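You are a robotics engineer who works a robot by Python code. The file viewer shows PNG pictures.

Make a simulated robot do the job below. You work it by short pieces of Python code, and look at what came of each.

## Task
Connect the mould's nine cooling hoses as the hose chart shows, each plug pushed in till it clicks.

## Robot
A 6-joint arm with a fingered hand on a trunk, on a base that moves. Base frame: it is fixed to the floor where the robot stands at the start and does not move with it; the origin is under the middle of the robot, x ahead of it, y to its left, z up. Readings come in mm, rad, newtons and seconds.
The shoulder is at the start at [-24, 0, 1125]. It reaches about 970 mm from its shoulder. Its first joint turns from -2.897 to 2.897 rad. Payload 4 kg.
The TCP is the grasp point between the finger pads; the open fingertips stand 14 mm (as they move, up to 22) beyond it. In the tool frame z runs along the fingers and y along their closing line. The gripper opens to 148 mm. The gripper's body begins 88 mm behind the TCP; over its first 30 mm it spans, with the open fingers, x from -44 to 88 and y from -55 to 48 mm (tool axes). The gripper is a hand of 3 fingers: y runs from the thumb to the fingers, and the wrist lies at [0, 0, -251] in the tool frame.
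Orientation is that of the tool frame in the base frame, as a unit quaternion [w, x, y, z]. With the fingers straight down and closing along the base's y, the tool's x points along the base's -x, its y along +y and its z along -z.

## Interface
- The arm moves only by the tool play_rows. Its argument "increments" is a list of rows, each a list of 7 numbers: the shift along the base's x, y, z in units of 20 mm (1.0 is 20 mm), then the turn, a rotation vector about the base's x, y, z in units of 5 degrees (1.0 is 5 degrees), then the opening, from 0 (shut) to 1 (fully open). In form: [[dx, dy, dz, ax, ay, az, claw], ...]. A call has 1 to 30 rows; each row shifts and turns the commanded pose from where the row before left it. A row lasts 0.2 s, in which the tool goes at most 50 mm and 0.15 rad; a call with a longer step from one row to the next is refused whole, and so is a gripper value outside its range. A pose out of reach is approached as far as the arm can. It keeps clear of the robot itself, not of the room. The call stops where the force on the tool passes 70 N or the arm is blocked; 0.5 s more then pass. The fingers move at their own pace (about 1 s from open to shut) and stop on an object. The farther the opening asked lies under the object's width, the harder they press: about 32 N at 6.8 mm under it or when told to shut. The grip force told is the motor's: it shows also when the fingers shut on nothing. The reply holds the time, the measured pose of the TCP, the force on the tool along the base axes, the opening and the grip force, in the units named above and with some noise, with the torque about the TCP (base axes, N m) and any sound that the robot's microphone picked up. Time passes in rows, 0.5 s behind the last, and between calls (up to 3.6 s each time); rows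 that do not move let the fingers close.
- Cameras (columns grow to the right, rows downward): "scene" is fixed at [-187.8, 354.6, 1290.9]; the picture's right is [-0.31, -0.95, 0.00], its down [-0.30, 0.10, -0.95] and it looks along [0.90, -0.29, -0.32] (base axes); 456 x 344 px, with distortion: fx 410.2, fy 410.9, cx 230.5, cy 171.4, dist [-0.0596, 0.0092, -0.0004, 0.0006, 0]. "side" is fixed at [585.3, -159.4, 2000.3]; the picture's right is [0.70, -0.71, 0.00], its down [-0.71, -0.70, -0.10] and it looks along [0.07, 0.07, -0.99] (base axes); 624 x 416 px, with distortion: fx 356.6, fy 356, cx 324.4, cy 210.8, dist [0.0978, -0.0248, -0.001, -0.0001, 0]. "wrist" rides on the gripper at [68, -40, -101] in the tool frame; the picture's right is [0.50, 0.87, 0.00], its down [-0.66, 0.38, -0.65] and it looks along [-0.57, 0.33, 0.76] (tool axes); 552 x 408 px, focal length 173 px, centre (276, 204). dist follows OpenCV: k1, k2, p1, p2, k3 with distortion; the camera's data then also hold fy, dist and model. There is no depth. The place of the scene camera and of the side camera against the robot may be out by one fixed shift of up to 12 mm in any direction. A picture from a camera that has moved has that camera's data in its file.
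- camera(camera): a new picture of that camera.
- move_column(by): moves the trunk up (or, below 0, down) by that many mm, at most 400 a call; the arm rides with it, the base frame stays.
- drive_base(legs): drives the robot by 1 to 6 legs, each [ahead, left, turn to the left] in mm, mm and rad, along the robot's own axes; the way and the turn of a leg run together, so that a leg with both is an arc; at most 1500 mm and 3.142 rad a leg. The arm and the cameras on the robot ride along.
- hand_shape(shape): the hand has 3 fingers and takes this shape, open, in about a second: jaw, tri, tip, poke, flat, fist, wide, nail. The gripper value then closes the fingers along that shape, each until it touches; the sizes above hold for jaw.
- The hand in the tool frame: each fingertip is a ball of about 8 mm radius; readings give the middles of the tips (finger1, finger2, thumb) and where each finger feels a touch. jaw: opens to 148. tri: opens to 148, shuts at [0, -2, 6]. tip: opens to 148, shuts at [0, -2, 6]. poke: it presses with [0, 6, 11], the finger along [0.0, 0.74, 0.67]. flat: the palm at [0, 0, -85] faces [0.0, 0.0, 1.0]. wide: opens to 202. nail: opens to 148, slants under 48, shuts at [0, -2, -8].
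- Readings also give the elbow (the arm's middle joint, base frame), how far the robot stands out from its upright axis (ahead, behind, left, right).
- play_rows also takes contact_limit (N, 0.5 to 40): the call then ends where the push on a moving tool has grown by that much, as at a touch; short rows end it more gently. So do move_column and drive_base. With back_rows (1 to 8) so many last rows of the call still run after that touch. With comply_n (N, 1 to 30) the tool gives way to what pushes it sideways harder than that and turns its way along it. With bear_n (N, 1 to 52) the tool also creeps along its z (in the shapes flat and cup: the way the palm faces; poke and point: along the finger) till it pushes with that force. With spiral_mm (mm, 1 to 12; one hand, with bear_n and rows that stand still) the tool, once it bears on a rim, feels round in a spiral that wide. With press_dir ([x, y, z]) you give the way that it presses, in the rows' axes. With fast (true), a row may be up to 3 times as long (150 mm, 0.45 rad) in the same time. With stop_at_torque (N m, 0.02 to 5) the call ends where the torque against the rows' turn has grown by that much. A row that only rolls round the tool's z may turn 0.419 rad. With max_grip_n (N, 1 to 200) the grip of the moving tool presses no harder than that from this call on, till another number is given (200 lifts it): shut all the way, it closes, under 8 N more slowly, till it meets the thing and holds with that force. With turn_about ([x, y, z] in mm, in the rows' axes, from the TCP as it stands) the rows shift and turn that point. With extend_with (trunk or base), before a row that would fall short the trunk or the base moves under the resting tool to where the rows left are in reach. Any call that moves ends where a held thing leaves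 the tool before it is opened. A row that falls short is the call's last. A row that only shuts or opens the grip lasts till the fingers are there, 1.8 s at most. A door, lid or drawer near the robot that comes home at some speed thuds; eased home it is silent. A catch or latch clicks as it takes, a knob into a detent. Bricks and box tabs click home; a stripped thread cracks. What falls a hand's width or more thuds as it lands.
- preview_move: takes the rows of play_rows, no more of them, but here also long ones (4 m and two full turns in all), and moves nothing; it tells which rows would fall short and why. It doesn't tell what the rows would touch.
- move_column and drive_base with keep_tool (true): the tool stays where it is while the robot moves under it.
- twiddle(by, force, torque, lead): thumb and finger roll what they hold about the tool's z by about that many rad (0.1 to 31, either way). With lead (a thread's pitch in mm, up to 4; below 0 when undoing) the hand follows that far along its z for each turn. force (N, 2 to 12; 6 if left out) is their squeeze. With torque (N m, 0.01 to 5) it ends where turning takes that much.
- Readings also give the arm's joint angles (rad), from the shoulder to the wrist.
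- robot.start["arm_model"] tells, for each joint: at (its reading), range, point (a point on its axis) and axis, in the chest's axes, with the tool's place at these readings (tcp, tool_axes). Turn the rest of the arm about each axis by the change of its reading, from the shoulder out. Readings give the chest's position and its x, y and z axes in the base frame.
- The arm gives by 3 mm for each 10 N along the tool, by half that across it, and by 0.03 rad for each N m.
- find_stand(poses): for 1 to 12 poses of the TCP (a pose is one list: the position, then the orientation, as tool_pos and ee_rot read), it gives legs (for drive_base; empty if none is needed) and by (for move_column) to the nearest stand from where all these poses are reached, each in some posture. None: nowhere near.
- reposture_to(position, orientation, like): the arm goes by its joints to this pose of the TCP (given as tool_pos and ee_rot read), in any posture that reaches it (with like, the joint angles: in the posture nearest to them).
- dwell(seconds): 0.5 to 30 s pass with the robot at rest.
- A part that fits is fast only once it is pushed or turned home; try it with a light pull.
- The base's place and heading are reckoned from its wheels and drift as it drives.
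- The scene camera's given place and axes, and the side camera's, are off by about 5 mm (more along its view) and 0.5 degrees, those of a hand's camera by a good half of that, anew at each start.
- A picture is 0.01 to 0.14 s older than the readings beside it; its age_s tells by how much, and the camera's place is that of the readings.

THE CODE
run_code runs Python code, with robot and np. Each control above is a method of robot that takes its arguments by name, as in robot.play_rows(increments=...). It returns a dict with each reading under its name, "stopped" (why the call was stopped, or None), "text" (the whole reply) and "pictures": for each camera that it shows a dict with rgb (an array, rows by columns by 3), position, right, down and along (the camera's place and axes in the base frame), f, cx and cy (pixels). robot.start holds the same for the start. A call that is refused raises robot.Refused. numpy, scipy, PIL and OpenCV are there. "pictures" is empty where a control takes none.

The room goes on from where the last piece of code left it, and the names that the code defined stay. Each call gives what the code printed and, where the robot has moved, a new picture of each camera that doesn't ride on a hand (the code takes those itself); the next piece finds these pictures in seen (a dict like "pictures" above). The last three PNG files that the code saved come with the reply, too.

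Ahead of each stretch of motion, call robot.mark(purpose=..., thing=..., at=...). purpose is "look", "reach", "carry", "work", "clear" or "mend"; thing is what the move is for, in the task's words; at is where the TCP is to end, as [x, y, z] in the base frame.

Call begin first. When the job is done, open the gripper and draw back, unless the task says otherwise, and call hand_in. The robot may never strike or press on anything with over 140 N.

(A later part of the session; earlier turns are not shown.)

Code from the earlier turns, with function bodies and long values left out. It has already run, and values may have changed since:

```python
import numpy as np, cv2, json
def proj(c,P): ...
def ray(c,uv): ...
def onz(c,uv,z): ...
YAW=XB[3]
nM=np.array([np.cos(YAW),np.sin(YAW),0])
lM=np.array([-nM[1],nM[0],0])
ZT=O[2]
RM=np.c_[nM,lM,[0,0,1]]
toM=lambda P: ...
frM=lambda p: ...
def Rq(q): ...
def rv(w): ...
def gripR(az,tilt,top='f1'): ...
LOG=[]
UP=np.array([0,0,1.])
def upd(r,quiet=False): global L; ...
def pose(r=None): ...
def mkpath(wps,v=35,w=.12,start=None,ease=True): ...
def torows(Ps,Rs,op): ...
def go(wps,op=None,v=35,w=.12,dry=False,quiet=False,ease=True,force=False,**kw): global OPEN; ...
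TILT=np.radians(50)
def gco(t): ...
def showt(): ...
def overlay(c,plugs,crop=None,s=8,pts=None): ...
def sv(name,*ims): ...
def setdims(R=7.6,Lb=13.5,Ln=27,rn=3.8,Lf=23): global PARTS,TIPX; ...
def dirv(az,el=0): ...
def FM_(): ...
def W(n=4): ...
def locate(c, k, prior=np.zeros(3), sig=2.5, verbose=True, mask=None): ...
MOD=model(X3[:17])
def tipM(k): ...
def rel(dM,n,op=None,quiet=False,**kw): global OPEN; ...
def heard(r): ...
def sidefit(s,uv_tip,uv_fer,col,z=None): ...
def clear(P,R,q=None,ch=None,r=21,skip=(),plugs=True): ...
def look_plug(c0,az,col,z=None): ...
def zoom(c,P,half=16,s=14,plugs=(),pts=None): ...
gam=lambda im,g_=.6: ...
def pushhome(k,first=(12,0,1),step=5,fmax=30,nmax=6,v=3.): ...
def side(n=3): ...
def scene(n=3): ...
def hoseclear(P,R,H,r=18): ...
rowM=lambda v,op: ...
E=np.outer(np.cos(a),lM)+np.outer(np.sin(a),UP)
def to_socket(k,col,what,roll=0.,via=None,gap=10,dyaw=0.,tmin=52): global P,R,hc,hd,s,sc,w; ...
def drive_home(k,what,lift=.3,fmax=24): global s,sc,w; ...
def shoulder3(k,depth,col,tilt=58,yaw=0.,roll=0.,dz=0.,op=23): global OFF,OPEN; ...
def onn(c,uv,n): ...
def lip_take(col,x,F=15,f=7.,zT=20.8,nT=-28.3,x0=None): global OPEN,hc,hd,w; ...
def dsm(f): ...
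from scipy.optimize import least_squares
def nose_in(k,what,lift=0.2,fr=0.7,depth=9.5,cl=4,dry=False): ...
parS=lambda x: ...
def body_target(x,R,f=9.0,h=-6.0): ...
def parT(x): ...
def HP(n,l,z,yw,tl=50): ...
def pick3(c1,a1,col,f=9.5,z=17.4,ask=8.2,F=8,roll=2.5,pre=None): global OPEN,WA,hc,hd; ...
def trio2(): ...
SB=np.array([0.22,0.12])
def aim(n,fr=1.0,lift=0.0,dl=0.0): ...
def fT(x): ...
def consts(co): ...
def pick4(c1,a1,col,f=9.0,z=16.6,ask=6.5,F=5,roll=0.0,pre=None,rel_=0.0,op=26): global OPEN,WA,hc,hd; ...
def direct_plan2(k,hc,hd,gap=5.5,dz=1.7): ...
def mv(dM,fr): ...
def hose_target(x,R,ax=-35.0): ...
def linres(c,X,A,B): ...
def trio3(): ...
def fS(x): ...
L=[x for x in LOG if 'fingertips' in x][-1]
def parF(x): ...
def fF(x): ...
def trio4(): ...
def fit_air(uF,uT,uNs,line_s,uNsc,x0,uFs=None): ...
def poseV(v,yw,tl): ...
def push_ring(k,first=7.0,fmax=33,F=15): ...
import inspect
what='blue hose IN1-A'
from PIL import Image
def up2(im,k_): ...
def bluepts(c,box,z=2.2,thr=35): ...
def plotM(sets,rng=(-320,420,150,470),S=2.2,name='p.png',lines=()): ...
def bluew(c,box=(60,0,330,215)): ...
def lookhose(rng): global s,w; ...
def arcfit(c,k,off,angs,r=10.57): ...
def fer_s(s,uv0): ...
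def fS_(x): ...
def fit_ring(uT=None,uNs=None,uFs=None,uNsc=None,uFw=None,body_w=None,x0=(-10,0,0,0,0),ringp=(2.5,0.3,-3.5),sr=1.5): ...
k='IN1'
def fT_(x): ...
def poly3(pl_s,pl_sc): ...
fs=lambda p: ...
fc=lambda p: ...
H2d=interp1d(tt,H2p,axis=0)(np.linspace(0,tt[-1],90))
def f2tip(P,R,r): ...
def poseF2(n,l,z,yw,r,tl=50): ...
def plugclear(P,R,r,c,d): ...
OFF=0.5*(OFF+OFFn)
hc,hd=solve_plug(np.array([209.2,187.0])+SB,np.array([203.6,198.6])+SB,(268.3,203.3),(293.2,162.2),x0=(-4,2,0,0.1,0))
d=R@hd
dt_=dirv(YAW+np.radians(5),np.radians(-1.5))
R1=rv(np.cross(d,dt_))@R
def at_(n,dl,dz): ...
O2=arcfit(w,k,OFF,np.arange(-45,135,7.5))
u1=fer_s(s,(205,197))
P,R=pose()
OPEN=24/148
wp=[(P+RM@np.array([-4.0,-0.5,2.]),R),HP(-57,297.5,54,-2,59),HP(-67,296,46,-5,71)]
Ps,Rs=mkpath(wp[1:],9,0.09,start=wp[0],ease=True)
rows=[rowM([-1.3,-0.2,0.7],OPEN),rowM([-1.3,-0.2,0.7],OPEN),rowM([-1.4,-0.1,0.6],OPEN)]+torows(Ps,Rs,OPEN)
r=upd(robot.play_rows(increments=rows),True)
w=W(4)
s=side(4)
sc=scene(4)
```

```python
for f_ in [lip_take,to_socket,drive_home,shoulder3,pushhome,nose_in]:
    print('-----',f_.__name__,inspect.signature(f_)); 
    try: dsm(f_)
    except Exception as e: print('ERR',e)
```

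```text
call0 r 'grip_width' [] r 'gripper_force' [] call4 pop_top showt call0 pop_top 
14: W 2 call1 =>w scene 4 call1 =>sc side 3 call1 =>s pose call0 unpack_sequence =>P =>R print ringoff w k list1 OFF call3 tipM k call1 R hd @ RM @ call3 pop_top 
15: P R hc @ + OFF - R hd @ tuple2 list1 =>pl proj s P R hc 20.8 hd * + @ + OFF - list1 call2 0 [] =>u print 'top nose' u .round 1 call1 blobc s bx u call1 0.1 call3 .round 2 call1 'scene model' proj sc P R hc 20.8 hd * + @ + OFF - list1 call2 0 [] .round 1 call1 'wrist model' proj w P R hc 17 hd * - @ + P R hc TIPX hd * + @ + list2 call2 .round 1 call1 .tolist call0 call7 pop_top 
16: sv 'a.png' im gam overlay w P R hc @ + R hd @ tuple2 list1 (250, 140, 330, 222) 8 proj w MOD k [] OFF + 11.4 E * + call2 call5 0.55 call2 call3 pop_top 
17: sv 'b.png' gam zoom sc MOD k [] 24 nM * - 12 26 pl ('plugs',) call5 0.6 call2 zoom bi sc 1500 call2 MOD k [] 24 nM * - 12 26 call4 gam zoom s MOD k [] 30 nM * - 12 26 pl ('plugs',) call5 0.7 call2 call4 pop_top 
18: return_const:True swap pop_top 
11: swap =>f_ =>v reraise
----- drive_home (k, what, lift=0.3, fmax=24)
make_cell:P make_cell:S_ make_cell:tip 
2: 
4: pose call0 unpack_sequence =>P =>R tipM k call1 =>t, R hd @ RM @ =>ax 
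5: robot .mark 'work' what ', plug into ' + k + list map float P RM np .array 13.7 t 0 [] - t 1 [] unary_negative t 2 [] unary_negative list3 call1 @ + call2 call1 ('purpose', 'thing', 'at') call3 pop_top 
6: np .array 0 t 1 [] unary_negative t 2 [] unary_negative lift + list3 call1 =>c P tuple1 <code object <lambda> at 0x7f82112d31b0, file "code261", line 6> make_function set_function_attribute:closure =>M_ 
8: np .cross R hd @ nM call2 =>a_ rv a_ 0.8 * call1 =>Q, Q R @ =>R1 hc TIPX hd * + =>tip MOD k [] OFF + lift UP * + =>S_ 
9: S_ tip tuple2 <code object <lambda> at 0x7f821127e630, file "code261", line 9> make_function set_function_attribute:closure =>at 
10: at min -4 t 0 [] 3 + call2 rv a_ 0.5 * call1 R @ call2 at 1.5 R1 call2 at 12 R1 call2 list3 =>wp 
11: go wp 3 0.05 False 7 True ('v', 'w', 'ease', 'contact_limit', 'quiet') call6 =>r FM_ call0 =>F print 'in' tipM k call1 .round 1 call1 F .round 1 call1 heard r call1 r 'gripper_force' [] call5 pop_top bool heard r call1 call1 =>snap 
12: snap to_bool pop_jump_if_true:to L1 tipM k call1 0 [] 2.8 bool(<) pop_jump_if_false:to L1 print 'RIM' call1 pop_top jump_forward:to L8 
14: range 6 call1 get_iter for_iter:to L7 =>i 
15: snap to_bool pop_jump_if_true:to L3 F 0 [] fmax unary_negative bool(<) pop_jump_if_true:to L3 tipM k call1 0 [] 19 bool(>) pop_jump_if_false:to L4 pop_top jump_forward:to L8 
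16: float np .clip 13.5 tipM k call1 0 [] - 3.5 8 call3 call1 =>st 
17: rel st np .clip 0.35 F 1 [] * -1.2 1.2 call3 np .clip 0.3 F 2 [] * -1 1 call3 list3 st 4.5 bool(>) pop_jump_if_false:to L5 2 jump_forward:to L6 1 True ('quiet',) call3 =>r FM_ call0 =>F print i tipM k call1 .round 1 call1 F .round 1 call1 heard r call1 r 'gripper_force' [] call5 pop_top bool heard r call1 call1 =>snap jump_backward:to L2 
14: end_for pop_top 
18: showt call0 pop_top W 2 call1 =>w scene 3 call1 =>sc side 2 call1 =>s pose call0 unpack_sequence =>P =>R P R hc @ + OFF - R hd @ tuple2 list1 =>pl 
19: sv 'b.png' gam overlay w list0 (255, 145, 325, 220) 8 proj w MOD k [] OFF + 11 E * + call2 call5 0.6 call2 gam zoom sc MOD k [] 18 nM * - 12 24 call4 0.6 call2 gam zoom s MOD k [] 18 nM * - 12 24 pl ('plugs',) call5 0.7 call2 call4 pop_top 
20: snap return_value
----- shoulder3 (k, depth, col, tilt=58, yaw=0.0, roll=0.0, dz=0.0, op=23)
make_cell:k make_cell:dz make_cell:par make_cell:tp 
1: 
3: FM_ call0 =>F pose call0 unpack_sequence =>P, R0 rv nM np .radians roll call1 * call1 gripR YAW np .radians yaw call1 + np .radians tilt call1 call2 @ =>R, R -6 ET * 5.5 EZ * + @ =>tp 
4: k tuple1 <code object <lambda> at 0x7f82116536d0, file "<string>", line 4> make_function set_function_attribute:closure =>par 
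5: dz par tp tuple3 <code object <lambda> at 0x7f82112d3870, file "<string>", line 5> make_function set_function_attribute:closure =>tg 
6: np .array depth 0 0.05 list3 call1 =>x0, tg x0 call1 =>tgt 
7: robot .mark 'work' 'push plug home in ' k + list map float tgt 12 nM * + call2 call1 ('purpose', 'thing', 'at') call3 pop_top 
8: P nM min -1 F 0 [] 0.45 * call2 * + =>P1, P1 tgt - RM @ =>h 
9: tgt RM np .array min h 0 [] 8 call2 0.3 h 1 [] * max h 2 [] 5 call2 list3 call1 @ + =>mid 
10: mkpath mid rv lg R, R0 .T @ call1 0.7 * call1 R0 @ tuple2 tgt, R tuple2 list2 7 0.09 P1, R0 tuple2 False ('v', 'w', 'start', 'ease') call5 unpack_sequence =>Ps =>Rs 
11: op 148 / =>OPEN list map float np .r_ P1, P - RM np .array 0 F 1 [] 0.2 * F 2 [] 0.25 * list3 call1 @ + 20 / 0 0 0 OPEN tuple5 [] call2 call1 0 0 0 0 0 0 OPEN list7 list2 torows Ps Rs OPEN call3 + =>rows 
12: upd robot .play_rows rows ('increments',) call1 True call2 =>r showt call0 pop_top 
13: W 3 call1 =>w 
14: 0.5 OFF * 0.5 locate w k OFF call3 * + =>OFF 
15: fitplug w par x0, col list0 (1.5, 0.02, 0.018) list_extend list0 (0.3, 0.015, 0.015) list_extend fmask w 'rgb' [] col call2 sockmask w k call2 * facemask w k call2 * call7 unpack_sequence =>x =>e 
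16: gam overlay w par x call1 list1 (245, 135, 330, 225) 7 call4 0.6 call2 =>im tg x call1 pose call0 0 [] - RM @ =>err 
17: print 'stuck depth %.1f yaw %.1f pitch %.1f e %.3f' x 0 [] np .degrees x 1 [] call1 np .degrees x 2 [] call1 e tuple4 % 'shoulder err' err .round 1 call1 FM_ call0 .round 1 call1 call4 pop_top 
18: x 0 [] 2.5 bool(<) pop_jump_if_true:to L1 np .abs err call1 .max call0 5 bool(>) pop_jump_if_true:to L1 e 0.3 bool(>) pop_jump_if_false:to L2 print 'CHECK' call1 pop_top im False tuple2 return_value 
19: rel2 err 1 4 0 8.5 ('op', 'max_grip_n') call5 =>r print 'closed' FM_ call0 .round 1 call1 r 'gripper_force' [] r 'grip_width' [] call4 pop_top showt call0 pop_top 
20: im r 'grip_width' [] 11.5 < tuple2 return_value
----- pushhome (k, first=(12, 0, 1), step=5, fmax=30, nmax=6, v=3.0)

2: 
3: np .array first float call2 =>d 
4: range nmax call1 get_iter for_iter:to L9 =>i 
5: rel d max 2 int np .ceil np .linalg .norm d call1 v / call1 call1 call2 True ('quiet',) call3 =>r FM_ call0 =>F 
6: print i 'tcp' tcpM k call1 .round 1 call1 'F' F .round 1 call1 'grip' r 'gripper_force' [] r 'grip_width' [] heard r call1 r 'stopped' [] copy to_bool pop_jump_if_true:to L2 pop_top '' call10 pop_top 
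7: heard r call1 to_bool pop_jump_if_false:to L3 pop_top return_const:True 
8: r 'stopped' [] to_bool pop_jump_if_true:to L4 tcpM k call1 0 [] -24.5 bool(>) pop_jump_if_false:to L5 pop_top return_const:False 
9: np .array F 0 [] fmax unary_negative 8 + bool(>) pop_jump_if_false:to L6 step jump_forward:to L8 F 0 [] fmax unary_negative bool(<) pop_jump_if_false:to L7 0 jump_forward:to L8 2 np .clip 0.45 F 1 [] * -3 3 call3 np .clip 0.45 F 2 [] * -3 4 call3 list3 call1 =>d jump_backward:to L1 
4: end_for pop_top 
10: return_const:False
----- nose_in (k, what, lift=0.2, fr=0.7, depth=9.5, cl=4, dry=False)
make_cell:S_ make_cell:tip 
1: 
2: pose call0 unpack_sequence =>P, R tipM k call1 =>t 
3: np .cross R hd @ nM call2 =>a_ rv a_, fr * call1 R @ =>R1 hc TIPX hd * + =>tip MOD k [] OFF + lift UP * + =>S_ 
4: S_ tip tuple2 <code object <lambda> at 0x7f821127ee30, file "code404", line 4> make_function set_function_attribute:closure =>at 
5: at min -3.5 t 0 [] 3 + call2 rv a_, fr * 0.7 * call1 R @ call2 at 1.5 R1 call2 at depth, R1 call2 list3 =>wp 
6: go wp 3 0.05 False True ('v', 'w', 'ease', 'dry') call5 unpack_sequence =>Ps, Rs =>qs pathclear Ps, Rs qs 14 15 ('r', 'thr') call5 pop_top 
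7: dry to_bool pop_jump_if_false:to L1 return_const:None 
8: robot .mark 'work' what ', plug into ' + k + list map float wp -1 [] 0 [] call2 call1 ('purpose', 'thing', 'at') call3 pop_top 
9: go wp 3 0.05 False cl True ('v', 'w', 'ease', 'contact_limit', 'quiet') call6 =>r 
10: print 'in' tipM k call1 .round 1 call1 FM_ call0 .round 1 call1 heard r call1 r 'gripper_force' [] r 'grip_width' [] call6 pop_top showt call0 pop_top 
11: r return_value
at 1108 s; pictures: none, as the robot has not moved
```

```python
def pl(i0,i1):
    for i in range(i0,i1):
        e=LOG[i]
        if 'ee_rot' not in e: continue
        R_=Rq(e['ee_rot']); z=R_[:,2]@RM
        print(i,e['time'],toM(np.array(e['tool_pos'])).round(0).astype(int),'y%.0f t%.0f'%(np.degrees(np.arctan2(z[1],z[0])),np.degrees(np.arccos(-z[2]))),e['grip_width'],e['gripper_force'],(np.array(e['wrist_force'])@RM).round(0).astype(int),''.join('-' if t is None or isinstance(t,str) else str(gco(t).round(0).astype(int).tolist()).replace(' ','') for t in e.get('touch',[])),'SNAP' if 'snap' in e['text'] else '')
pl(395,492)
```

```text
395 762.2 [-30 161  24] y-10 t55 14.1 15.2 [-1  0  4] [17,1,1][1,9,-7][0,-6,-6] 
396 766.2 [-54  26  38] y0 t61 13.9 10.9 [1 0 0] [10,0,1][0,9,-8][-1,-6,-8] 
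397 769.0 [-37  27  41] y2 t64 14.1 14.8 [-2  1  2] [12,-1,-1][0,9,-7][1,-6,-7] 
398 769.6 [-35  27  42] y2 t63 14.6 14.8 [-11   1   3] [12,0,0][0,8,-8][1,-6,-7] 
399 770.3 [-32  26  43] y3 t63 14.5 14.8 [-17   1   1] [11,1,-1][-1,8,-9][0,-8,-7] 
400 770.7 [-32  26  44] y2 t63 15.1 15.0 [-19  -1   3] [11,0,-1][-2,9,-9][0,-7,-8] 
401 771.4 [-21  28  48] y2 t64 13.6 14.8 [-5  1 10] --[1,-4,-7] 
402 773.1 [-44  24  40] y2 t56 22.8 0.0 [1 1 1]  
403 774.5 [-43  27  41] y2 t56 5.8 8.9 [-1  0  3] [19,-1,0][3,5,-8][2,-4,-7] 
404 775.7 [-40  27  43] y2 t56 5.1 8.8 [-13  -1   5] [17,1,-1][2,5,-9][2,-4,-8] SNAP
405 776.6 [-41  27  42] y2 t56 4.4 8.9 [4 0 3] [17,1,0][2,5,-8][2,-2,-9] 
406 778.5 [-40  27  42] y2 t57 25.4 0.1 [0 0 0]  
407 780.3 [-73  27  89] y2 t56 25.0 0.1 [ 0 -1  0]  
408 782.3 [-53  62 231] y-15 t55 34.4 0.2 [-1  0 -1]  
409 784.9 [ 52  79 189] y117 t0 34.5 0.1 [0 1 0]  
410 786.8 [179  52 190] y0 t0 34.5 0.0 [0 0 0]  
411 788.4 [183  52  58] y0 t0 34.5 0.0 [0 0 0]  
412 789.6 [183  51  21] y116 t0 34.5 0.1 [0 1 0]  
413 791.0 [181  50  16] y0 t0 34.7 0.0 [0 0 1] -[4,21,-19]- 
414 792.9 [181  50  16] y0 t0 19.3 13.3 [-1 -1  0] [7,-2,1][1,7,-6][0,-13,-9] 
415 798.5 [131 128 429] y-11 t10 19.3 19.9 [0 0 0] [14,-5,-1][4,4,-12][1,-9,-8] 
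416 799.7 [125 126 429] y-11 t9 5.2 0.2 [ 0 -1  1]  
417 802.8 [ 94 109 182] y-6 t43 0.2 20.1 [1 0 0]  
418 804.2 [106 106 148] y-6 t40 26.3 0.1 [-1 -1  0]  
419 805.5 [119 108 130] y-9 t38 26.3 0.0 [0 0 0]  
420 806.8 [122 105 128] y-9 t38 26.5 0.1 [1 0 1] -[-18,32,-17]- 
421 807.9 [124 104 126] y-6 t37 27.2 0.0 [0 0 1]  
422 808.9 [126 107 122] y-5 t36 26.1 0.1 [0 1 0] -[-26,35,-14]- 
423 810.2 [126 107 123] y-5 t36 15.0 4.6 [0 1 0] [15,2,-2][1,8,-9][-1,-7,-10] 
424 811.8 [122  97 141] y-4 t49 15.0 5.4 [0 1 0] [11,1,-2][1,10,-11][-1,-7,-9] 
425 813.8 [ 13 100 140] y-4 t49 15.7 4.6 [0 0 0] [16,3,-1][0,9,-10][-1,-7,-9] 
426 820.4 [-13 100 136] y-3 t48 14.7 5.2 [-1  1  7] [17,0,-1][4,7,-13][0,-6,-12] 
427 821.8 [-12 100 128] y-3 t48 22.9 0.1 [0 0 4] [20,2,4]-[-2,-7,-8] 
428 823.3 [-16 102 125] y-9 t60 23.6 0.0 [2 0 5] [18,2,4]-[2,-12,-8] 
429 824.9 [-15 101 125] y-9 t60 18.8 10.4 [0 0 2] [15,1,4][3,5,-6][0,-9,-5] 
430 827.6 [-60 131 204] y-3 t62 16.5 9.2 [-1  0 -1] [11,-2,4][2,4,-5][0,-8,-6] 
431 831.3 [ 19 145 311] y-3 t62 15.1 9.1 [0 1 0] [10,-2,3][3,3,-5][1,-8,-4] 
432 835.6 [-47  81 150] y-3 t62 15.0 9.1 [ 0  1 -1] [11,-1,4][3,3,-5][1,-8,-6] 
433 838.1 [-62  22  88] y12 t71 14.9 9.7 [-1  0 -1] [11,-1,3][4,4,-6][2,-9,-6] 
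434 840.6 [-44  21  83] y14 t75 13.8 13.2 [1 0 0] [10,-1,3][3,3,-6][1,-9,-5] 
435 841.3 [-40  20  84] y14 t75 13.9 13.3 [-11   0   0] [11,-2,3][4,3,-6][2,-9,-7] 
436 842.1 [-36  20  84] y14 t75 13.7 12.7 [-14   1  -1] [12,-2,2][4,3,-6][3,-9,-6] SNAP
437 843.1 [-39  20  81] y14 t75 11.8 13.1 [5 0 2] [12,-1,4][7,3,-6][2,-8,-5] 
438 845.0 [-39  20  81] y14 t75 26.1 0.1 [0 3 0]  
439 846.7 [-62  20 126] y14 t75 25.1 0.0 [0 0 0]  
440 850.0 [-72 133  45] y29 t50 25.9 0.0 [ 0 -1  0]  
441 851.1 [-52 141  32] y31 t50 25.9 0.0 [0 0 0]  
442 852.6 [-52 146  21] y31 t50 25.3 0.1 [0 0 3] --[2,-16,-22] 
443 853.8 [-53 145  19] y31 t50 14.4 4.8 [0 1 2] [12,0,-3][1,9,-8][1,-9,-13] 
444 855.2 [-26 159  26] y23 t51 14.8 3.2 [-1 -1  2] [14,-1,-3][1,10,-11][-1,-7,-10] 
445 856.7 [-31 157  26] y23 t51 22.7 0.0 [-2 -1  0] -[6,19,-17]- 
446 859.0 [-34 154  21] y27 t52 14.2 12.9 [0 1 4] [19,-3,5][3,7,-6][3,-5,-5] 
447 862.1 [-66  71  85] y-7 t68 14.1 9.2 [0 0 0] [13,-1,5][3,7,-6][3,-7,-4] 
448 868.7 [-56  73  84] y-17 t64 14.2 9.1 [ 1  1 -1] [14,-1,5][3,5,-4][3,-5,-5] 
449 871.4 [-42  74  85] y-18 t64 13.3 12.7 [-2  0 -1] [13,-1,4][3,6,-5][2,-6,-4] 
450 872.2 [-39  74  87] y-18 t64 13.4 12.8 [-11   1   0] [14,-1,4][3,6,-6][2,-5,-6] 
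451 872.6 [-38  75  87] y-19 t64 13.2 12.7 [-16   0   0] [14,-2,4][3,7,-7][3,-7,-5] 
452 873.1 [-35  75  86] y-19 t64 13.4 13.3 [-16  -1  -2] [15,-1,3][3,7,-6][2,-5,-5] SNAP
453 874.2 [-36  74  86] y-18 t64 12.2 13.2 [ 4  0 -2] [13,-1,5][3,5,-5][2,-6,-5] 
454 875.5 [-36  74  86] y-18 t64 26.6 0.1 [0 0 0]  
455 877.1 [-58  74 131] y-18 t64 26.7 0.1 [-1  0  0]  
456 878.5 [-47  87 227] y-20 t55 31.6 0.0 [ 0 -1  1]  
457 881.4 [150 177 183] y-14 t12 31.6 0.1 [-1  0  0]  
458 883.6 [346  66 182] y-13 t12 31.6 0.1 [-1  0  0]  
459 885.3 [356  51  82] y-13 t11 31.6 0.1 [ 0  0 -1]  
460 886.8 [357  27  29] y-13 t11 31.6 0.0 [0 0 0]  
461 888.4 [357  28  18] y-13 t11 32.7 0.0 [0 0 0] --[4,-23,-19] 
462 890.9 [316  40  15] y95 t0 32.7 0.1 [0 0 0]  
463 892.3 [320  43  14] y0 t0 32.6 0.0 [1 0 1] --[3,-23,-19] 
464 893.6 [320  43  14] y0 t0 21.0 14.9 [0 0 3] [9,2,3][0,4,-4][1,-10,-10] 
465 895.2 [290  60  64] y-126 t6 18.5 13.7 [ 0 -1  0] [8,1,2][2,5,-4][0,-11,-10] 
466 901.2 [206 137 491] y-13 t32 18.4 14.4 [ 0 -1  0] [7,2,2][2,5,-4][0,-11,-9] 
467 907.5 [203 107 597] y-0 t32 18.2 14.4 [-1  0  0] [8,2,3][1,5,-3][0,-11,-9] 
468 910.2 [ -6 253 597] y-1 t32 18.2 14.1 [ 0 -1  0] [8,2,3][3,5,-5][0,-10,-9] 
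469 915.8 [-16 219 329] y-0 t18 18.0 14.7 [1 0 0] [8,2,3][2,4,-5][-1,-11,-10] 
470 919.8 [-72 173  66] y5 t2 19.0 14.0 [ 0  0 -1] [8,1,3][2,4,-5][0,-11,-10] 
471 921.3 [-69 166  28] y3 t0 18.9 13.9 [0 0 0] [7,2,3][2,4,-5][0,-11,-10] 
472 923.1 [-70 164  14] y3 t0 18.9 15.6 [0 0 1] [7,2,2][2,3,-6][-1,-10,-10] 
473 924.4 [-72 162  14] y33 t1 34.1 0.0 [-8 -8  2] -[-49,52,-2]- 
474 926.0 [-76 166  90] y22 t0 34.0 0.1 [-1  0  0]  
475 929.7 [-96 163 106] y-1 t50 34.1 0.1 [1 0 1]  
476 931.2 [-96 153  51] y6 t50 24.5 0.0 [-1  0 -1]  
477 932.3 [-73 158  29] y3 t50 24.5 0.0 [0 1 0]  
478 933.8 [-69 157  20] y4 t50 25.7 0.1 [0 0 3] --[2,-17,-22] 
479 935.1 [-69 157  19] y4 t50 11.7 4.9 [-1  0  1] [12,2,-2][1,9,-9][0,-6,-10] 
480 936.7 [-28 162  27] y4 t51 12.2 5.0 [-1  1  6] [12,0,-3][2,9,-9][0,-6,-10] 
481 938.8 [-28 162  27] y4 t51 24.0 0.0 [ 0 -1  1]  
482 940.3 [-28 161  21] y5 t54 17.5 15.1 [-1 -1  5] [17,1,4][1,7,-5][1,-7,-5] 
483 942.5 [-48 114  33] y-1 t62 16.7 14.5 [0 0 0] [11,0,3][0,8,-4][0,-6,-6] 
484 945.3 [-35 116  39] y0 t64 16.7 15.5 [-1  1  3] [13,0,3][1,8,-3][1,-7,-6] 
485 945.9 [-34 115  40] y0 t64 16.7 15.3 [-13   1   1] [12,-1,2][0,7,-5][0,-8,-5] 
486 946.6 [-33 116  40] y0 t64 17.5 15.1 [-19  -1   2] [12,-1,1][0,7,-5][1,-8,-8] 
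487 948.0 [-36 116  39] y0 t58 23.0 0.0 [1 2 0]  
488 950.0 [-44 115  40] y0 t58 8.9 6.7 [-1  0  1] [16,-1,-1][4,5,-9][2,-5,-9] 
489 951.2 [-42 115  41] y0 t58 10.3 4.6 [-17   0   4] [16,-1,-2][3,7,-9][4,-8,-9] 
490 951.8 [-37 116  42] y0 t58 10.8 4.8 [-16   0   2] [14,-1,-1][2,6,-9][4,-8,-9] SNAP
491 952.7 [-38 116  42] y0 t58 10.3 4.9 [0 1 1] [13,0,-2][3,6,-8][3,-6,-9]
at 1108 s; pictures: none, as the robot has not moved
```

```python
w=W(8); s=side(8); sc=scene(8)
O3=locate(w,k,OFF); OFF=0.5*(OFF+O3)
sv('c3.png',gam(overlay(w,[],(225,125,285,215),9),0.55),gam(zoom(sc,frM(np.array([-35,305,10.])),22,16),0.6),gam(zoom(s,frM(np.array([-35,303,10.])),13,24),0.7))
```

```text
rings [('IN1', [2.8, 0.8], np.float64(10.54), 44)] off M [-4.49  2.78  0.78] res 0.0 dP [-1.69 -1.09  1.47]
at 1108 s; pictures: c3.png
```

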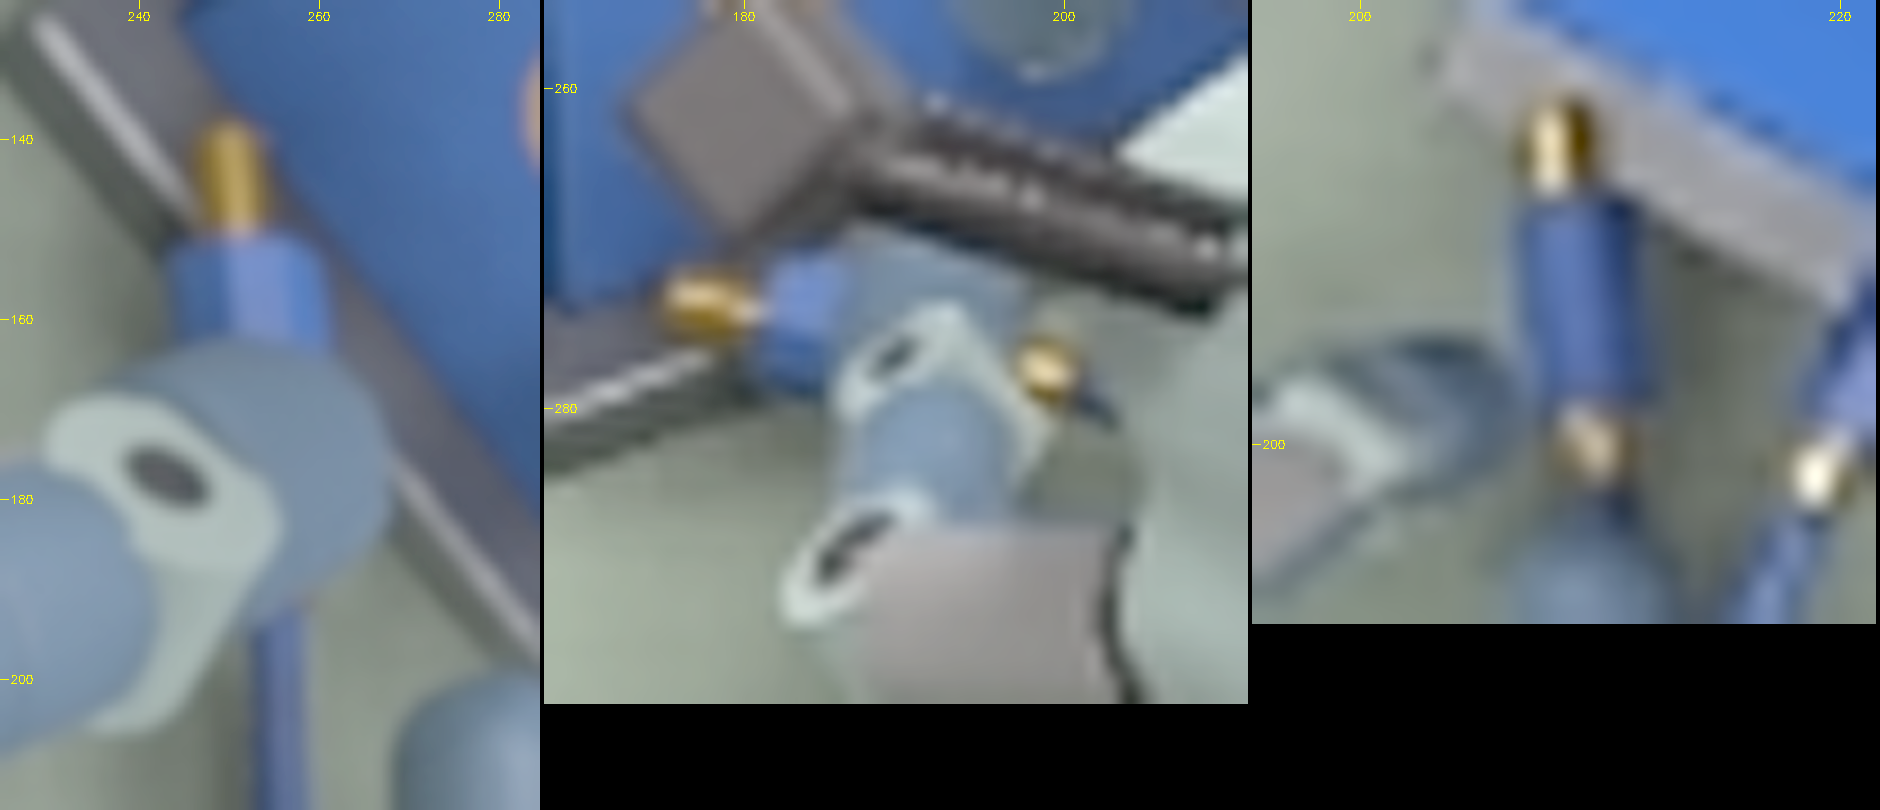

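```python
def fT_(x):
    c=frM(x[:3]); d=dirv(YAW+x[3],x[4]); r_=list((proj(w,c+TIPX*d)[0]-(250.1,140.1))/0.8)+[linres(w,c-30*d,(250.4,146),(255.6,196.7))/0.8]
    r_+=list((proj(s,c-OFF+20.8*d)[0]-np.array((208.25,187.6))-SB)/0.25)+list((proj(s,c-OFF-18*d)[0]-np.array((209.8,200.05))-SB)/0.25)
    r_+=list((proj(sc,c-OFF-18*d)[0]-(198.9,277.7))/0.35)+list((proj(sc,c-OFF+20.8*d)[0]-(178.2,273.7))/0.35)
    return r_
o=least_squares(fT_,[-35,305,12,0.6,0.05]); xT=o.x; print(xT[:3].round(1),np.degrees(xT[3:]).round(1),o.fun.round(1),OFF@RM)
cT=frM(xT[:3]); dT=dirv(YAW+xT[3],xT[4]); print('tip',toM(cT+TIPX*dT),'ferrule',toM(cT-18*dT))
# reference: plate's top edge and a flat-lying plug as seen by the same cameras
print('plate edge seen by scene at n=-14.5:',[toM(onn(sc,uv,-14.5)).round(1) if False else None for uv in [(175,278)]])
for uv in [(180+(600-744)/16,280+(402-408)/16),(180+(690-744)/16,280+(365-408)/16)]:
    v_=ray(sc,uv); t=(-14.5-toM(sc['position'])[0])/(v_@nM); print(toM(sc['position']+t*v_).round(1))
sv('c4.png',gam(overlay(w,[(cT,dT)],(225,125,285,215),8),0.55),gam(zoom(sc,frM(np.array([-35,305,10.])),22,14,plugs=[(cT-OFF,dT)]),0.6),gam(zoom(s,frM(np.array([-35,303,10.])),13,20,plugs=[(cT-OFF,dT)]),0.7))
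for psi in (5,10,15,20,25):
  for f_ in (3,6):
    Rg=gripR(YAW+np.radians(psi),np.radians(50)); Pg=cT-f_*dirv(YAW+xT[3]); Pg[2]=ZT+18.5
    cl=clear(Pg-OFF*np.array([1,1,0]),Rg,r=22); print(psi,f_,toM(Pg).round(0),{k_:(round(v_[0],1),v_[1]) for k_,v_ in cl.items() if v_[0]<12},hoseclear(Pg,Rg,H2d,22),plugclear(Pg,Rg,22,cT,dT))
```

```text
[-36.1 308.   13.5] [37.8  1.3] [-0.4 -0.5 -0.3 -0.3  1.   0.3 -0.8 -1.2  0.4  1.6 -0.3] [-4.48  2.42  1.2 ]
tip [-14.42 324.84  14.1 ] ferrule [-50.36 296.95  13.09]
plate edge seen by scene at n=-14.5: [None]
[-14.5 334.1   5.2]
[-14.5 322.6   6. ]
5 3 [-39. 306.  18.] {'blue': (np.float64(5.8), 3), 'plate': (np.float64(10.8), 10), 'table': (np.float64(-1.5), 11)} (np.float64(-8.6), 17, array([-89.93, 256.65,  35.56])) [(np.float64(8.8), 0), (np.float64(0.8), 10), (np.float64(3.3), 11), (np.float64(2.4), 15)]
5 6 [-41. 304.  18.] {'blue': (np.float64(8.2), 3), 'table': (np.float64(-1.5), 11)} (np.float64(-9.9), 17, array([-92.05, 256.54,  34.79])) [(np.float64(9.3), 0), (np.float64(1.7), 10), (np.float64(3.4), 10), (np.float64(2.4), 15)]
10 3 [-39. 306.  18.] {'blue': (np.float64(6.0), 3), 'plate': (np.float64(9.2), 10), 'table': (np.float64(-1.5), 11)} (np.float64(-13.4), 17, array([-87.8 , 256.76,  36.34])) [(np.float64(8.1), 0), (np.float64(1.6), 10), (np.float64(4.4), 10), (np.float64(6.5), 15)]
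10 6 [-41. 304.  18.] {'blue': (np.float64(8.4), 3), 'plate': (np.float64(11.5), 10), 'table': (np.float64(-1.5), 11)} (np.float64(-13.8), 17, array([-89.93, 256.65,  35.56])) [(np.float64(8.5), 0), (np.float64(2.1), 10), (np.float64(4.3), 10), (np.float64(6.5), 15)]
15 3 [-39. 306.  18.] {'blue': (np.float64(6.4), 3), 'plate': (np.float64(7.5), 10), 'table': (np.float64(-1.5), 11)} (np.float64(-12.1), 17, array([-83.41, 256.97,  37.34])) [(np.float64(7.5), 0), (np.float64(2.4), 10), (np.float64(5.3), 10), (np.float64(9.2), 11)]
15 6 [-41. 304.  18.] {'blue': (np.float64(8.7), 3), 'plate': (np.float64(9.9), 10), 'table': (np.float64(-1.5), 11)} (np.float64(-10.4), 17, array([-85.63, 256.87,  36.92])) [(np.float64(7.8), 0), (np.float64(2.5), 10), (np.float64(5.2), 10), (np.float64(8.8), 11)]
20 3 [-39. 306.  18.] {'blue': (np.float64(6.8), 3), 'plate': (np.float64(5.8), 10), 'table': (np.float64(-1.5), 11)} (np.float64(-8.1), 17, array([-78.96, 257.18,  38.19])) [(np.float64(7.0), 0), (np.float64(3.0), 0), (np.float64(6.2), 10), (np.float64(10.9), 11)]
20 6 [-41. 304.  18.] {'blue': (np.float64(9.2), 3), 'plate': (np.float64(8.2), 10), 'table': (np.float64(-1.5), 11)} (np.float64(-6.5), 17, array([-81.18, 257.08,  37.76])) [(np.float64(7.1), 0), (np.float64(3.0), 0), (np.float64(5.9), 10), (np.float64(10.3), 11)]
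25 3 [-39. 306.  18.] {'blue': (np.float64(7.5), 3), 'plate': (np.float64(4.2), 10), 'table': (np.float64(-1.5), 11)} (np.float64(-4.5), 17, array([-74.52, 257.4 ,  39.03])) [(np.float64(6.5), 0), (np.float64(2.7), 0), (np.float64(7.2), 10), (np.float64(12.5), 11)]
25 6 [-41. 304.  18.] {'blue': (np.float64(9.8), 3), 'plate': (np.float64(6.6), 10), 'table': (np.float64(-1.5), 11)} (np.float64(-2.9), 17, array([-76.74, 257.29,  38.61])) [(np.float64(6.7), 0), (np.float64(2.6), 0), (np.float64(6.6), 10), (np.float64(11.7), 11)]
at 1108 s; pictures: c4.png
```

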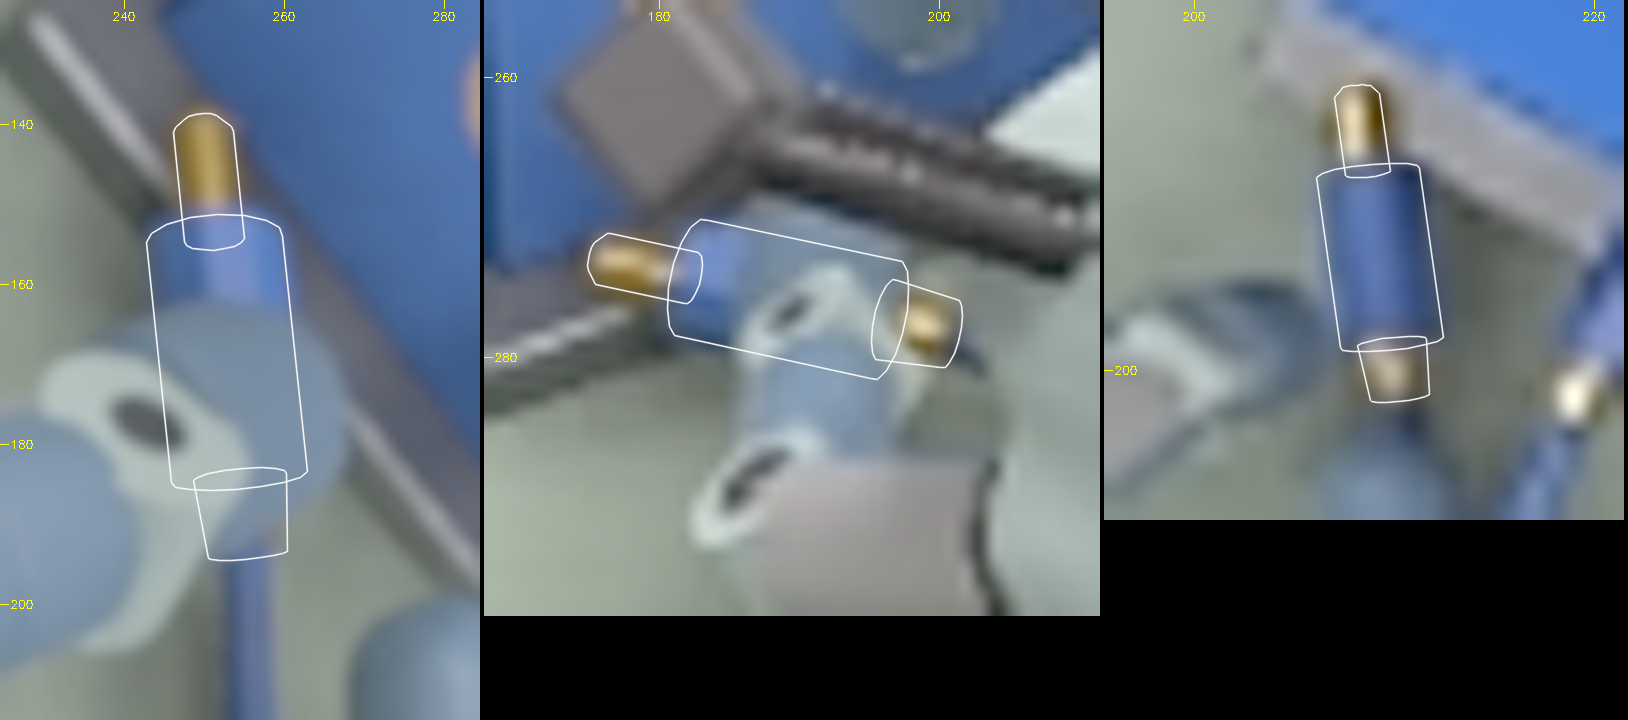

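```python
aT=xT[3]; dTh=dirv(YAW+aT); lT=dirv(YAW+aT+np.pi/2)
t0=toM(cT-24*dTh-13.5*lT); print('finger2 start',t0)
Pa,Ra=poseF2(t0[0]-1,t0[1],25.0,-14,28,51)
w1=[(Pa+RM@np.array([-12,-1,17.]),gripR(YAW+np.radians(-11),np.radians(57))),(Pa+RM@np.array([-2,-0.5,7.]),gripR(YAW+np.radians(-14),np.radians(52))),(Pa,Ra)]
u=np.array([-np.sin(np.radians(38)),np.cos(np.radians(38))])
f2=lambda D,ax=0: t0[:2]+D*u+ax*np.array([u[1],-u[0]])
w2=[poseF2(*f2(13,1),24.6,-2,28,50),poseF2(*f2(27,2),24.4,14,28,50),poseF2(*f2(38,3),24.2,30,28,50)]
Ps,Rs,qs=go(w1+w2,v=7,w=0.09,dry=True)
for p,r_ in list(zip(Ps,Rs)):
    cl=clear(p-OFF*np.array([1,1,0]),r_,r=28); print(toM(p).round(0),{k_:(round(float(v_[0]),1),v_[1]) for k_,v_ in cl.items() if v_[0]<8},[float(x) for x in hoseclear(p,r_,H2d,28)[:2]],[(float(a),b) for a,b in plugclear(p,r_,28,cT,dT)])
```

```text
finger2 start [-46.83 282.61  13.49]
rows 17 ikerr 0.0001 margin 0.26 maxstep 0.15 minJ6 0.77 qend [ 0.09  0.77  2.24 -0.48 -0.82  1.09]
[-66. 298.  47.] {} [-9.7, 15.0] [(31.0, 20), (17.1, 20), (18.9, 10), (5.9, 13)]
[-64. 299.  46.] {} [-8.0, 15.0] [(29.3, 20), (16.8, 20), (17.3, 10), (5.9, 13)]
[-59. 301.  46.] {} [-4.8, 15.0] [(25.8, 20), (15.8, 20), (14.1, 10), (5.7, 13)]
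[-54. 303.  44.] {} [-1.7, 14.0] [(21.4, 20), (13.7, 20), (10.3, 10), (5.0, 13)]
[-49. 304.  42.] {} [0.7, 15.0] [(16.8, 20), (10.8, 20), (6.9, 10), (4.2, 13)]
[-44. 304.  37.] {} [1.6, 15.0] [(11.0, 20), (6.2, 20), (3.4, 10), (1.7, 13)]
[-40. 305.  32.] {'blue': (5.3, 3)} [3.6, 16.0] [(6.6, 20), (2.5, 20), (0.9, 10), (-1.3, 13)]
[-38. 305.  25.] {'blue': (2.9, 3), 'table': (2.9, 11)} [3.8, 16.0] [(5.7, 20), (1.7, 20), (0.6, 10), (-5.0, 14)]
[-40. 309.  25.] {'blue': (4.4, 3), 'table': (2.4, 21)} [3.2, 16.0] [(11.5, 20), (2.1, 10), (-2.2, 10), (-5.5, 14)]
[-45. 314.  25.] {'table': (2.3, 21)} [4.6, 16.0] [(17.5, 0), (1.3, 10), (-7.2, 10), (-8.2, 13)]
[-50. 318.  25.] {'table': (2.3, 11)} [5.4, 16.0] [(16.9, 0), (1.0, 10), (-8.0, 10), (-10.0, 13)]
[-54. 323.  25.] {'table': (2.2, 11)} [5.7, 16.0] [(18.5, 0), (0.7, 10), (-6.9, 10), (-9.9, 13)]
[-59. 326.  24.] {'table': (2.2, 11)} [5.9, 16.0] [(21.7, 0), (0.7, 10), (-2.8, 10), (-7.2, 13)]
[-63. 330.  24.] {'table': (2.1, 11)} [5.9, 16.0] [(26.0, 0), (2.3, 10), (0.3, 11), (-5.0, 13)]
[-68. 333.  24.] {'table': (2.0, 11)} [6.0, 16.0] [(30.5, 10), (4.7, 10), (2.6, 11), (-3.0, 13)]
[-72. 335.  24.] {'table': (2.0, 11)} [6.1, 16.0] [(31.6, 10), (7.3, 10), (5.0, 11), (-1.2, 13)]
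[-75. 337.  24.] {'table': (1.9, 11)} [6.2, 16.0] [(32.5, 10), (9.4, 11), (5.9, 12), (0.1, 13)]
[-76. 338.  24.] {'table': (1.9, 11)} [6.3, 16.0] [(33.1, 10), (9.9, 11), (6.3, 12), (0.7, 13)]
at 1108 s; pictures: none, as the robot has not moved
```

```python
robot.mark(purpose='mend',thing=what,at=w2[-1][0].tolist())
r=go(w1+w2,op=40/148,v=7,w=0.09,quiet=True)
print(r['stopped'],toM(pose()[0]),FM_(),L['grip_width'],heard(r)); showt()
w=W(4); s=side(4); sc=scene(4)
sv('c1.png',gam(overlay(w,[],(225,115,335,260),5),0.55),gam(zoom(sc,frM(np.array([-55,330,10.])),26,11),0.6),gam(zoom(s,frM(np.array([-55,325,10.])),22,14),0.7))
```

```text
None [-76.95 336.9   23.43] [-0.85 -0.05 -0.3 ] 40.9 []
tips(f,s,h) [[21.2, -0.4, 18.2], [-4.5, 24.0, -14.3], [-3.9, -23.3, -14.9]] touch []
at 1111 s; pictures: scene, side, c1.png
```

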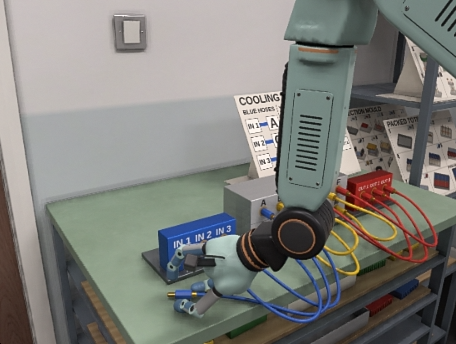

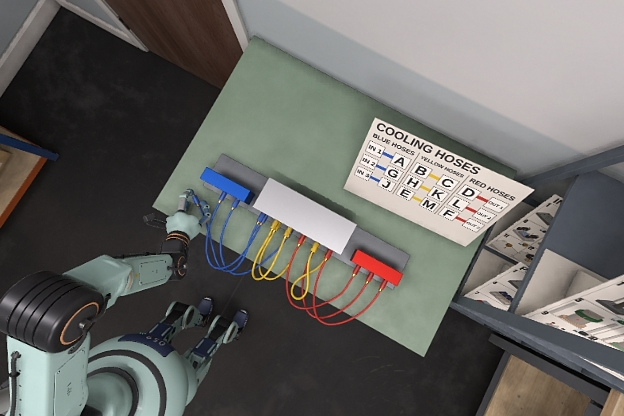

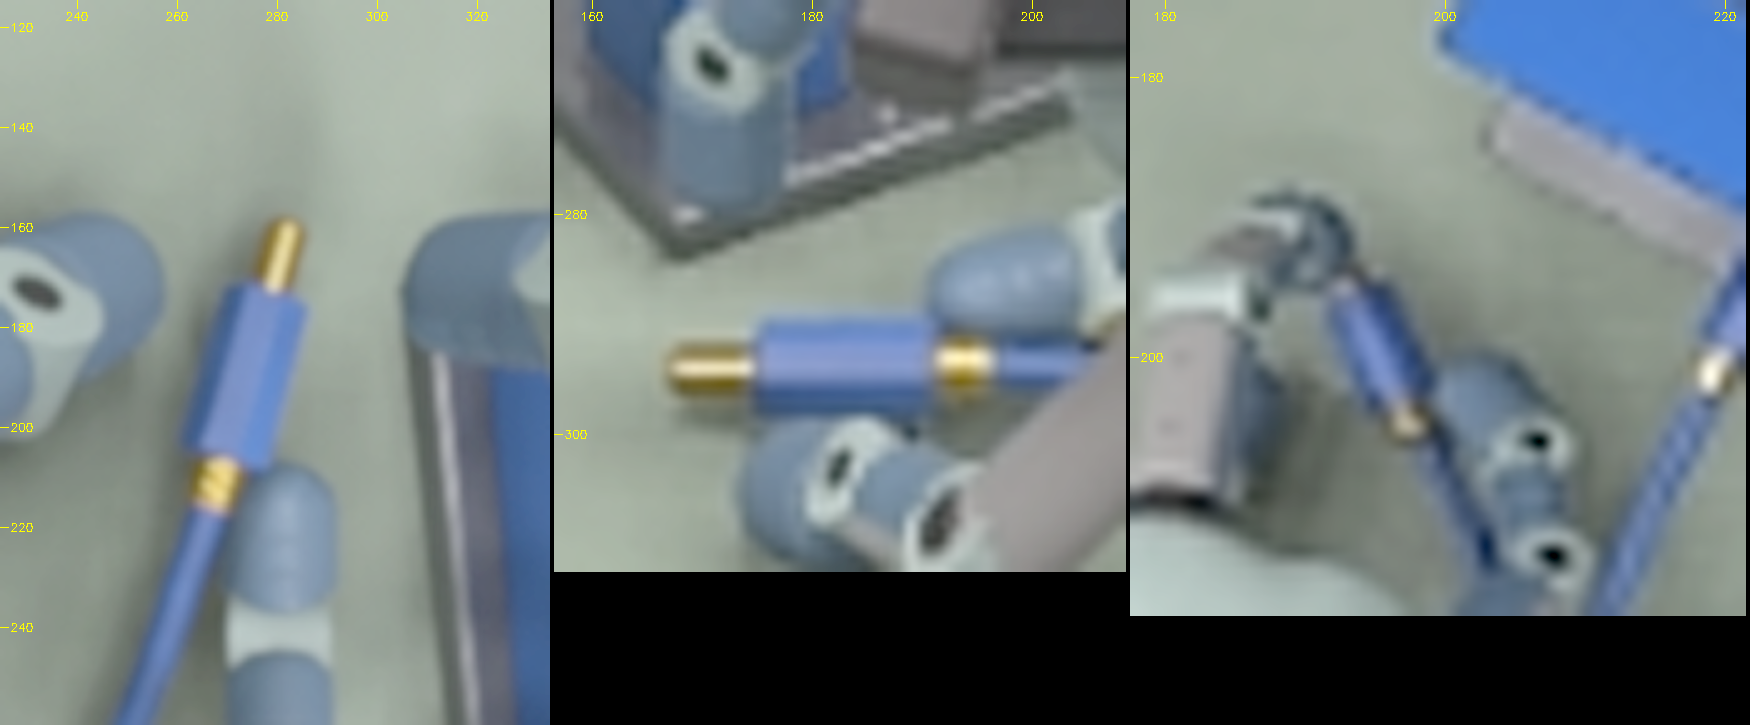

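```python
c1,a1,im,w=look_plug(frM(np.array([-67,337,7.6])),YAW+np.radians(55),'B')
cS,aS=sidefit(s,(200+(1340-1445)/14,200+(268-357)/14),(200+(1407-1445)/14,200+(421-357)/14),'B')
P,R=pose(); t2=P+R@np.array(L['fingertips'][1]); d_=dirv(a1); lft=dirv(a1+np.pi/2)
print('finger2',toM(t2),'axial',(t2-c1)@d_,'lat',(t2-c1)@lft)
sv('a1.png',gam(im))
for rel_ in (0,-4,-8):
    aa=a1+np.radians(rel_); Pg=np.array(c1)-7.5*d_; Pg[2]=ZT+17; Rg=gripR(aa,TILT); print(rel_,toM(Pg).round(1),hoseclear(Pg,Rg,H2d,21),plugclear(Pg+6*UP,Rg,21,c1,d_))
```

```text
wrist fit M [-71.33 337.23   7.6 ] dir 58.5 moved [-4.3  0.2  0. ] err 0.185 dP [ 0.22 -0.36  2.78]
side fit M [-67.5  333.84   7.6 ] dir 62.0 err 0.36
finger2 [-68.91 313.82   9.14] axial -18.702444640297248 lat -14.291267044705817
0 [-75.2 330.8  17. ] (np.float64(-8.4), 17, array([-72.3 , 257.5 ,  39.46])) [(np.float64(16.3), 0), (np.float64(2.9), 20), (np.float64(6.4), 20), (np.float64(13.1), 20)]
-4 [-75.2 330.8  17. ] (np.float64(-8.9), 17, array([-76.74, 257.29,  38.61])) [(np.float64(16.3), 0), (np.float64(2.7), 10), (np.float64(5.9), 10), (np.float64(12.2), 10)]
-8 [-75.2 330.8  17. ] (np.float64(-8.9), 17, array([-81.18, 257.08,  37.76])) [(np.float64(16.4), 0), (np.float64(2.5), 10), (np.float64(5.4), 10), (np.float64(11.2), 10)]
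at 1111 s; pictures: a1.png
```

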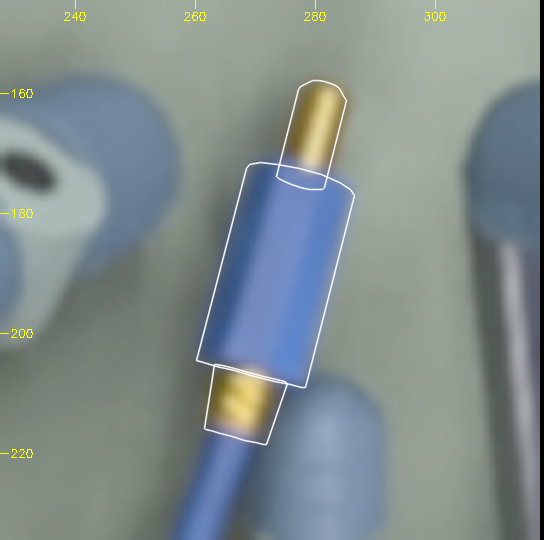

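```python
aa=a1+np.radians(0.5); Pg=np.array(c1)-7*dirv(aa); Pg[2]=ZT+23.2; Rg=gripR(aa-np.radians(1),TILT)
Ps,Rs=mkpath([(Pg,Rg)],5,0.08,ease=False); n_=len(Ps)-1
ops=np.array([40,40,36,32,26,26,26][:n_-1]+[26])/148; print(n_,ops*148)
OPEN=26/148
robot.mark(purpose='reach',thing=what,at=(Pg-6*UP).tolist())
r=upd(robot.play_rows(increments=torows(Ps,Rs,ops)),True)
print(r['stopped'],toM(pose()[0]),FM_(),L['grip_width'],heard(r)); showt()
s=side(3)
c1,a1,im,w=look_plug(c1,a1,'B')
P,R=pose(); print('in hand',gco(R.T@(c1-P)).round(1))
sv('a1.png',gam(im),gam(zoom(s,frM(np.array([-70,315,10.])),22,14),0.7))
```

```text
7 [40. 40. 36. 32. 26. 26. 26.]
None [-75.46 331.85  23.63] [-2.02 -0.11  0.2 ] 25.7 []
tips(f,s,h) [[17.6, -0.6, 11.9], [-3.2, 18.2, -13.1], [-2.1, -19.1, -12.2]] touch []
wrist fit M [-73.65 333.41   7.6 ] dir 55.7 moved [-2.3 -3.8  0. ] err 0.188 dP [-0.18 -1.53  2.59]
in hand [  2.3   0.6 -16. ]
at 1113 s; pictures: scene, side, a1.png
```

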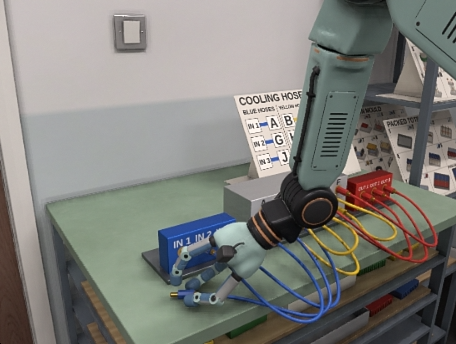

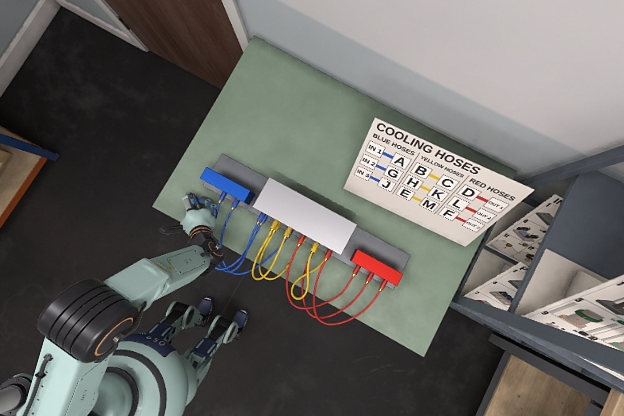

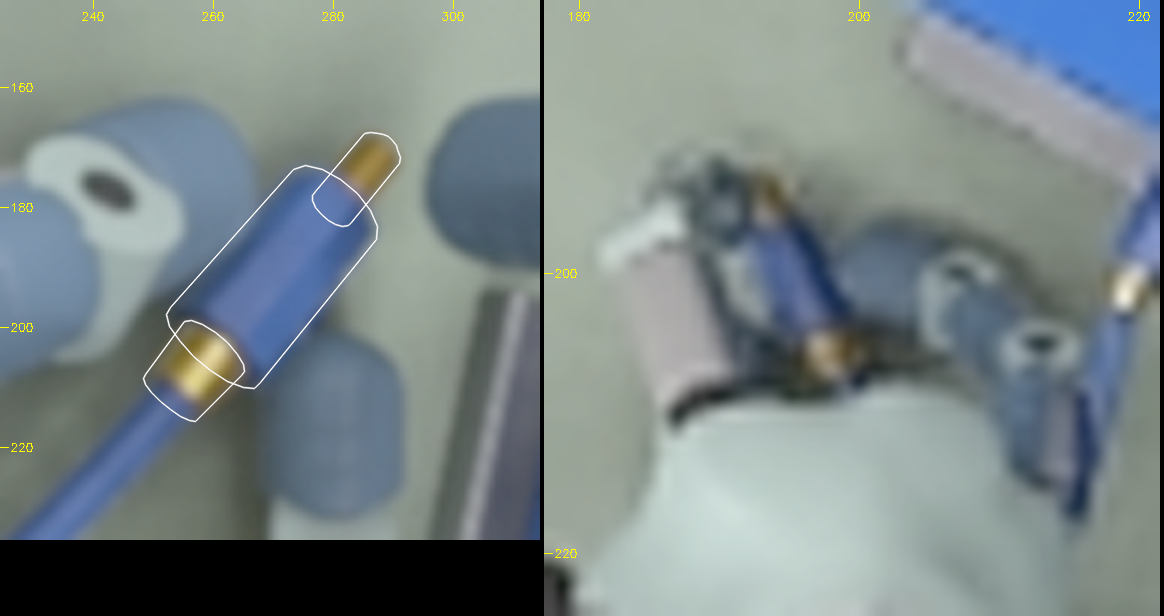

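```python
im=pick4(c1,a1,'B',f=7.2,rel_=-0.5,z=15.6)
w=WA
sv('a1.png',gam(im))
print(toM(pose()[0]),L['time'])
```

```text
down [0.7 1.7 3.8] [-1.2  2.3  9.2]
tips(f,s,h) [[17.6, -0.6, 11.9], [-1.6, 17.7, -10.2], [-1.5, -16.1, -10.4]] touch [None, [-3.3, 21.9, -19.5], [1.0, -14.8, -20.0]]
grip 4.8 14.2 [-1.1  0.9  4.9] None tcp z 17.2
tips(f,s,h) [[9.9, 0.2, 5.3], [-0.4, 14.8, -8.6], [-1.0, -12.3, -7.7]] touch [[12.5, 1.7, -2.7], [1.3, 9.2, -8.8], [1.2, -6.4, -11.1]]
in hand [  7.58   1.71 -10.63] yaw,pitch [-0.63 -1.25] tip [ 35.07   1.41 -11.23] alts [(0.145, -1.3)] res [ 1.11 -1.24]
[-77.55 328.09  17.23] 1116.0
at 1116 s; pictures: scene, side, a1.png
```

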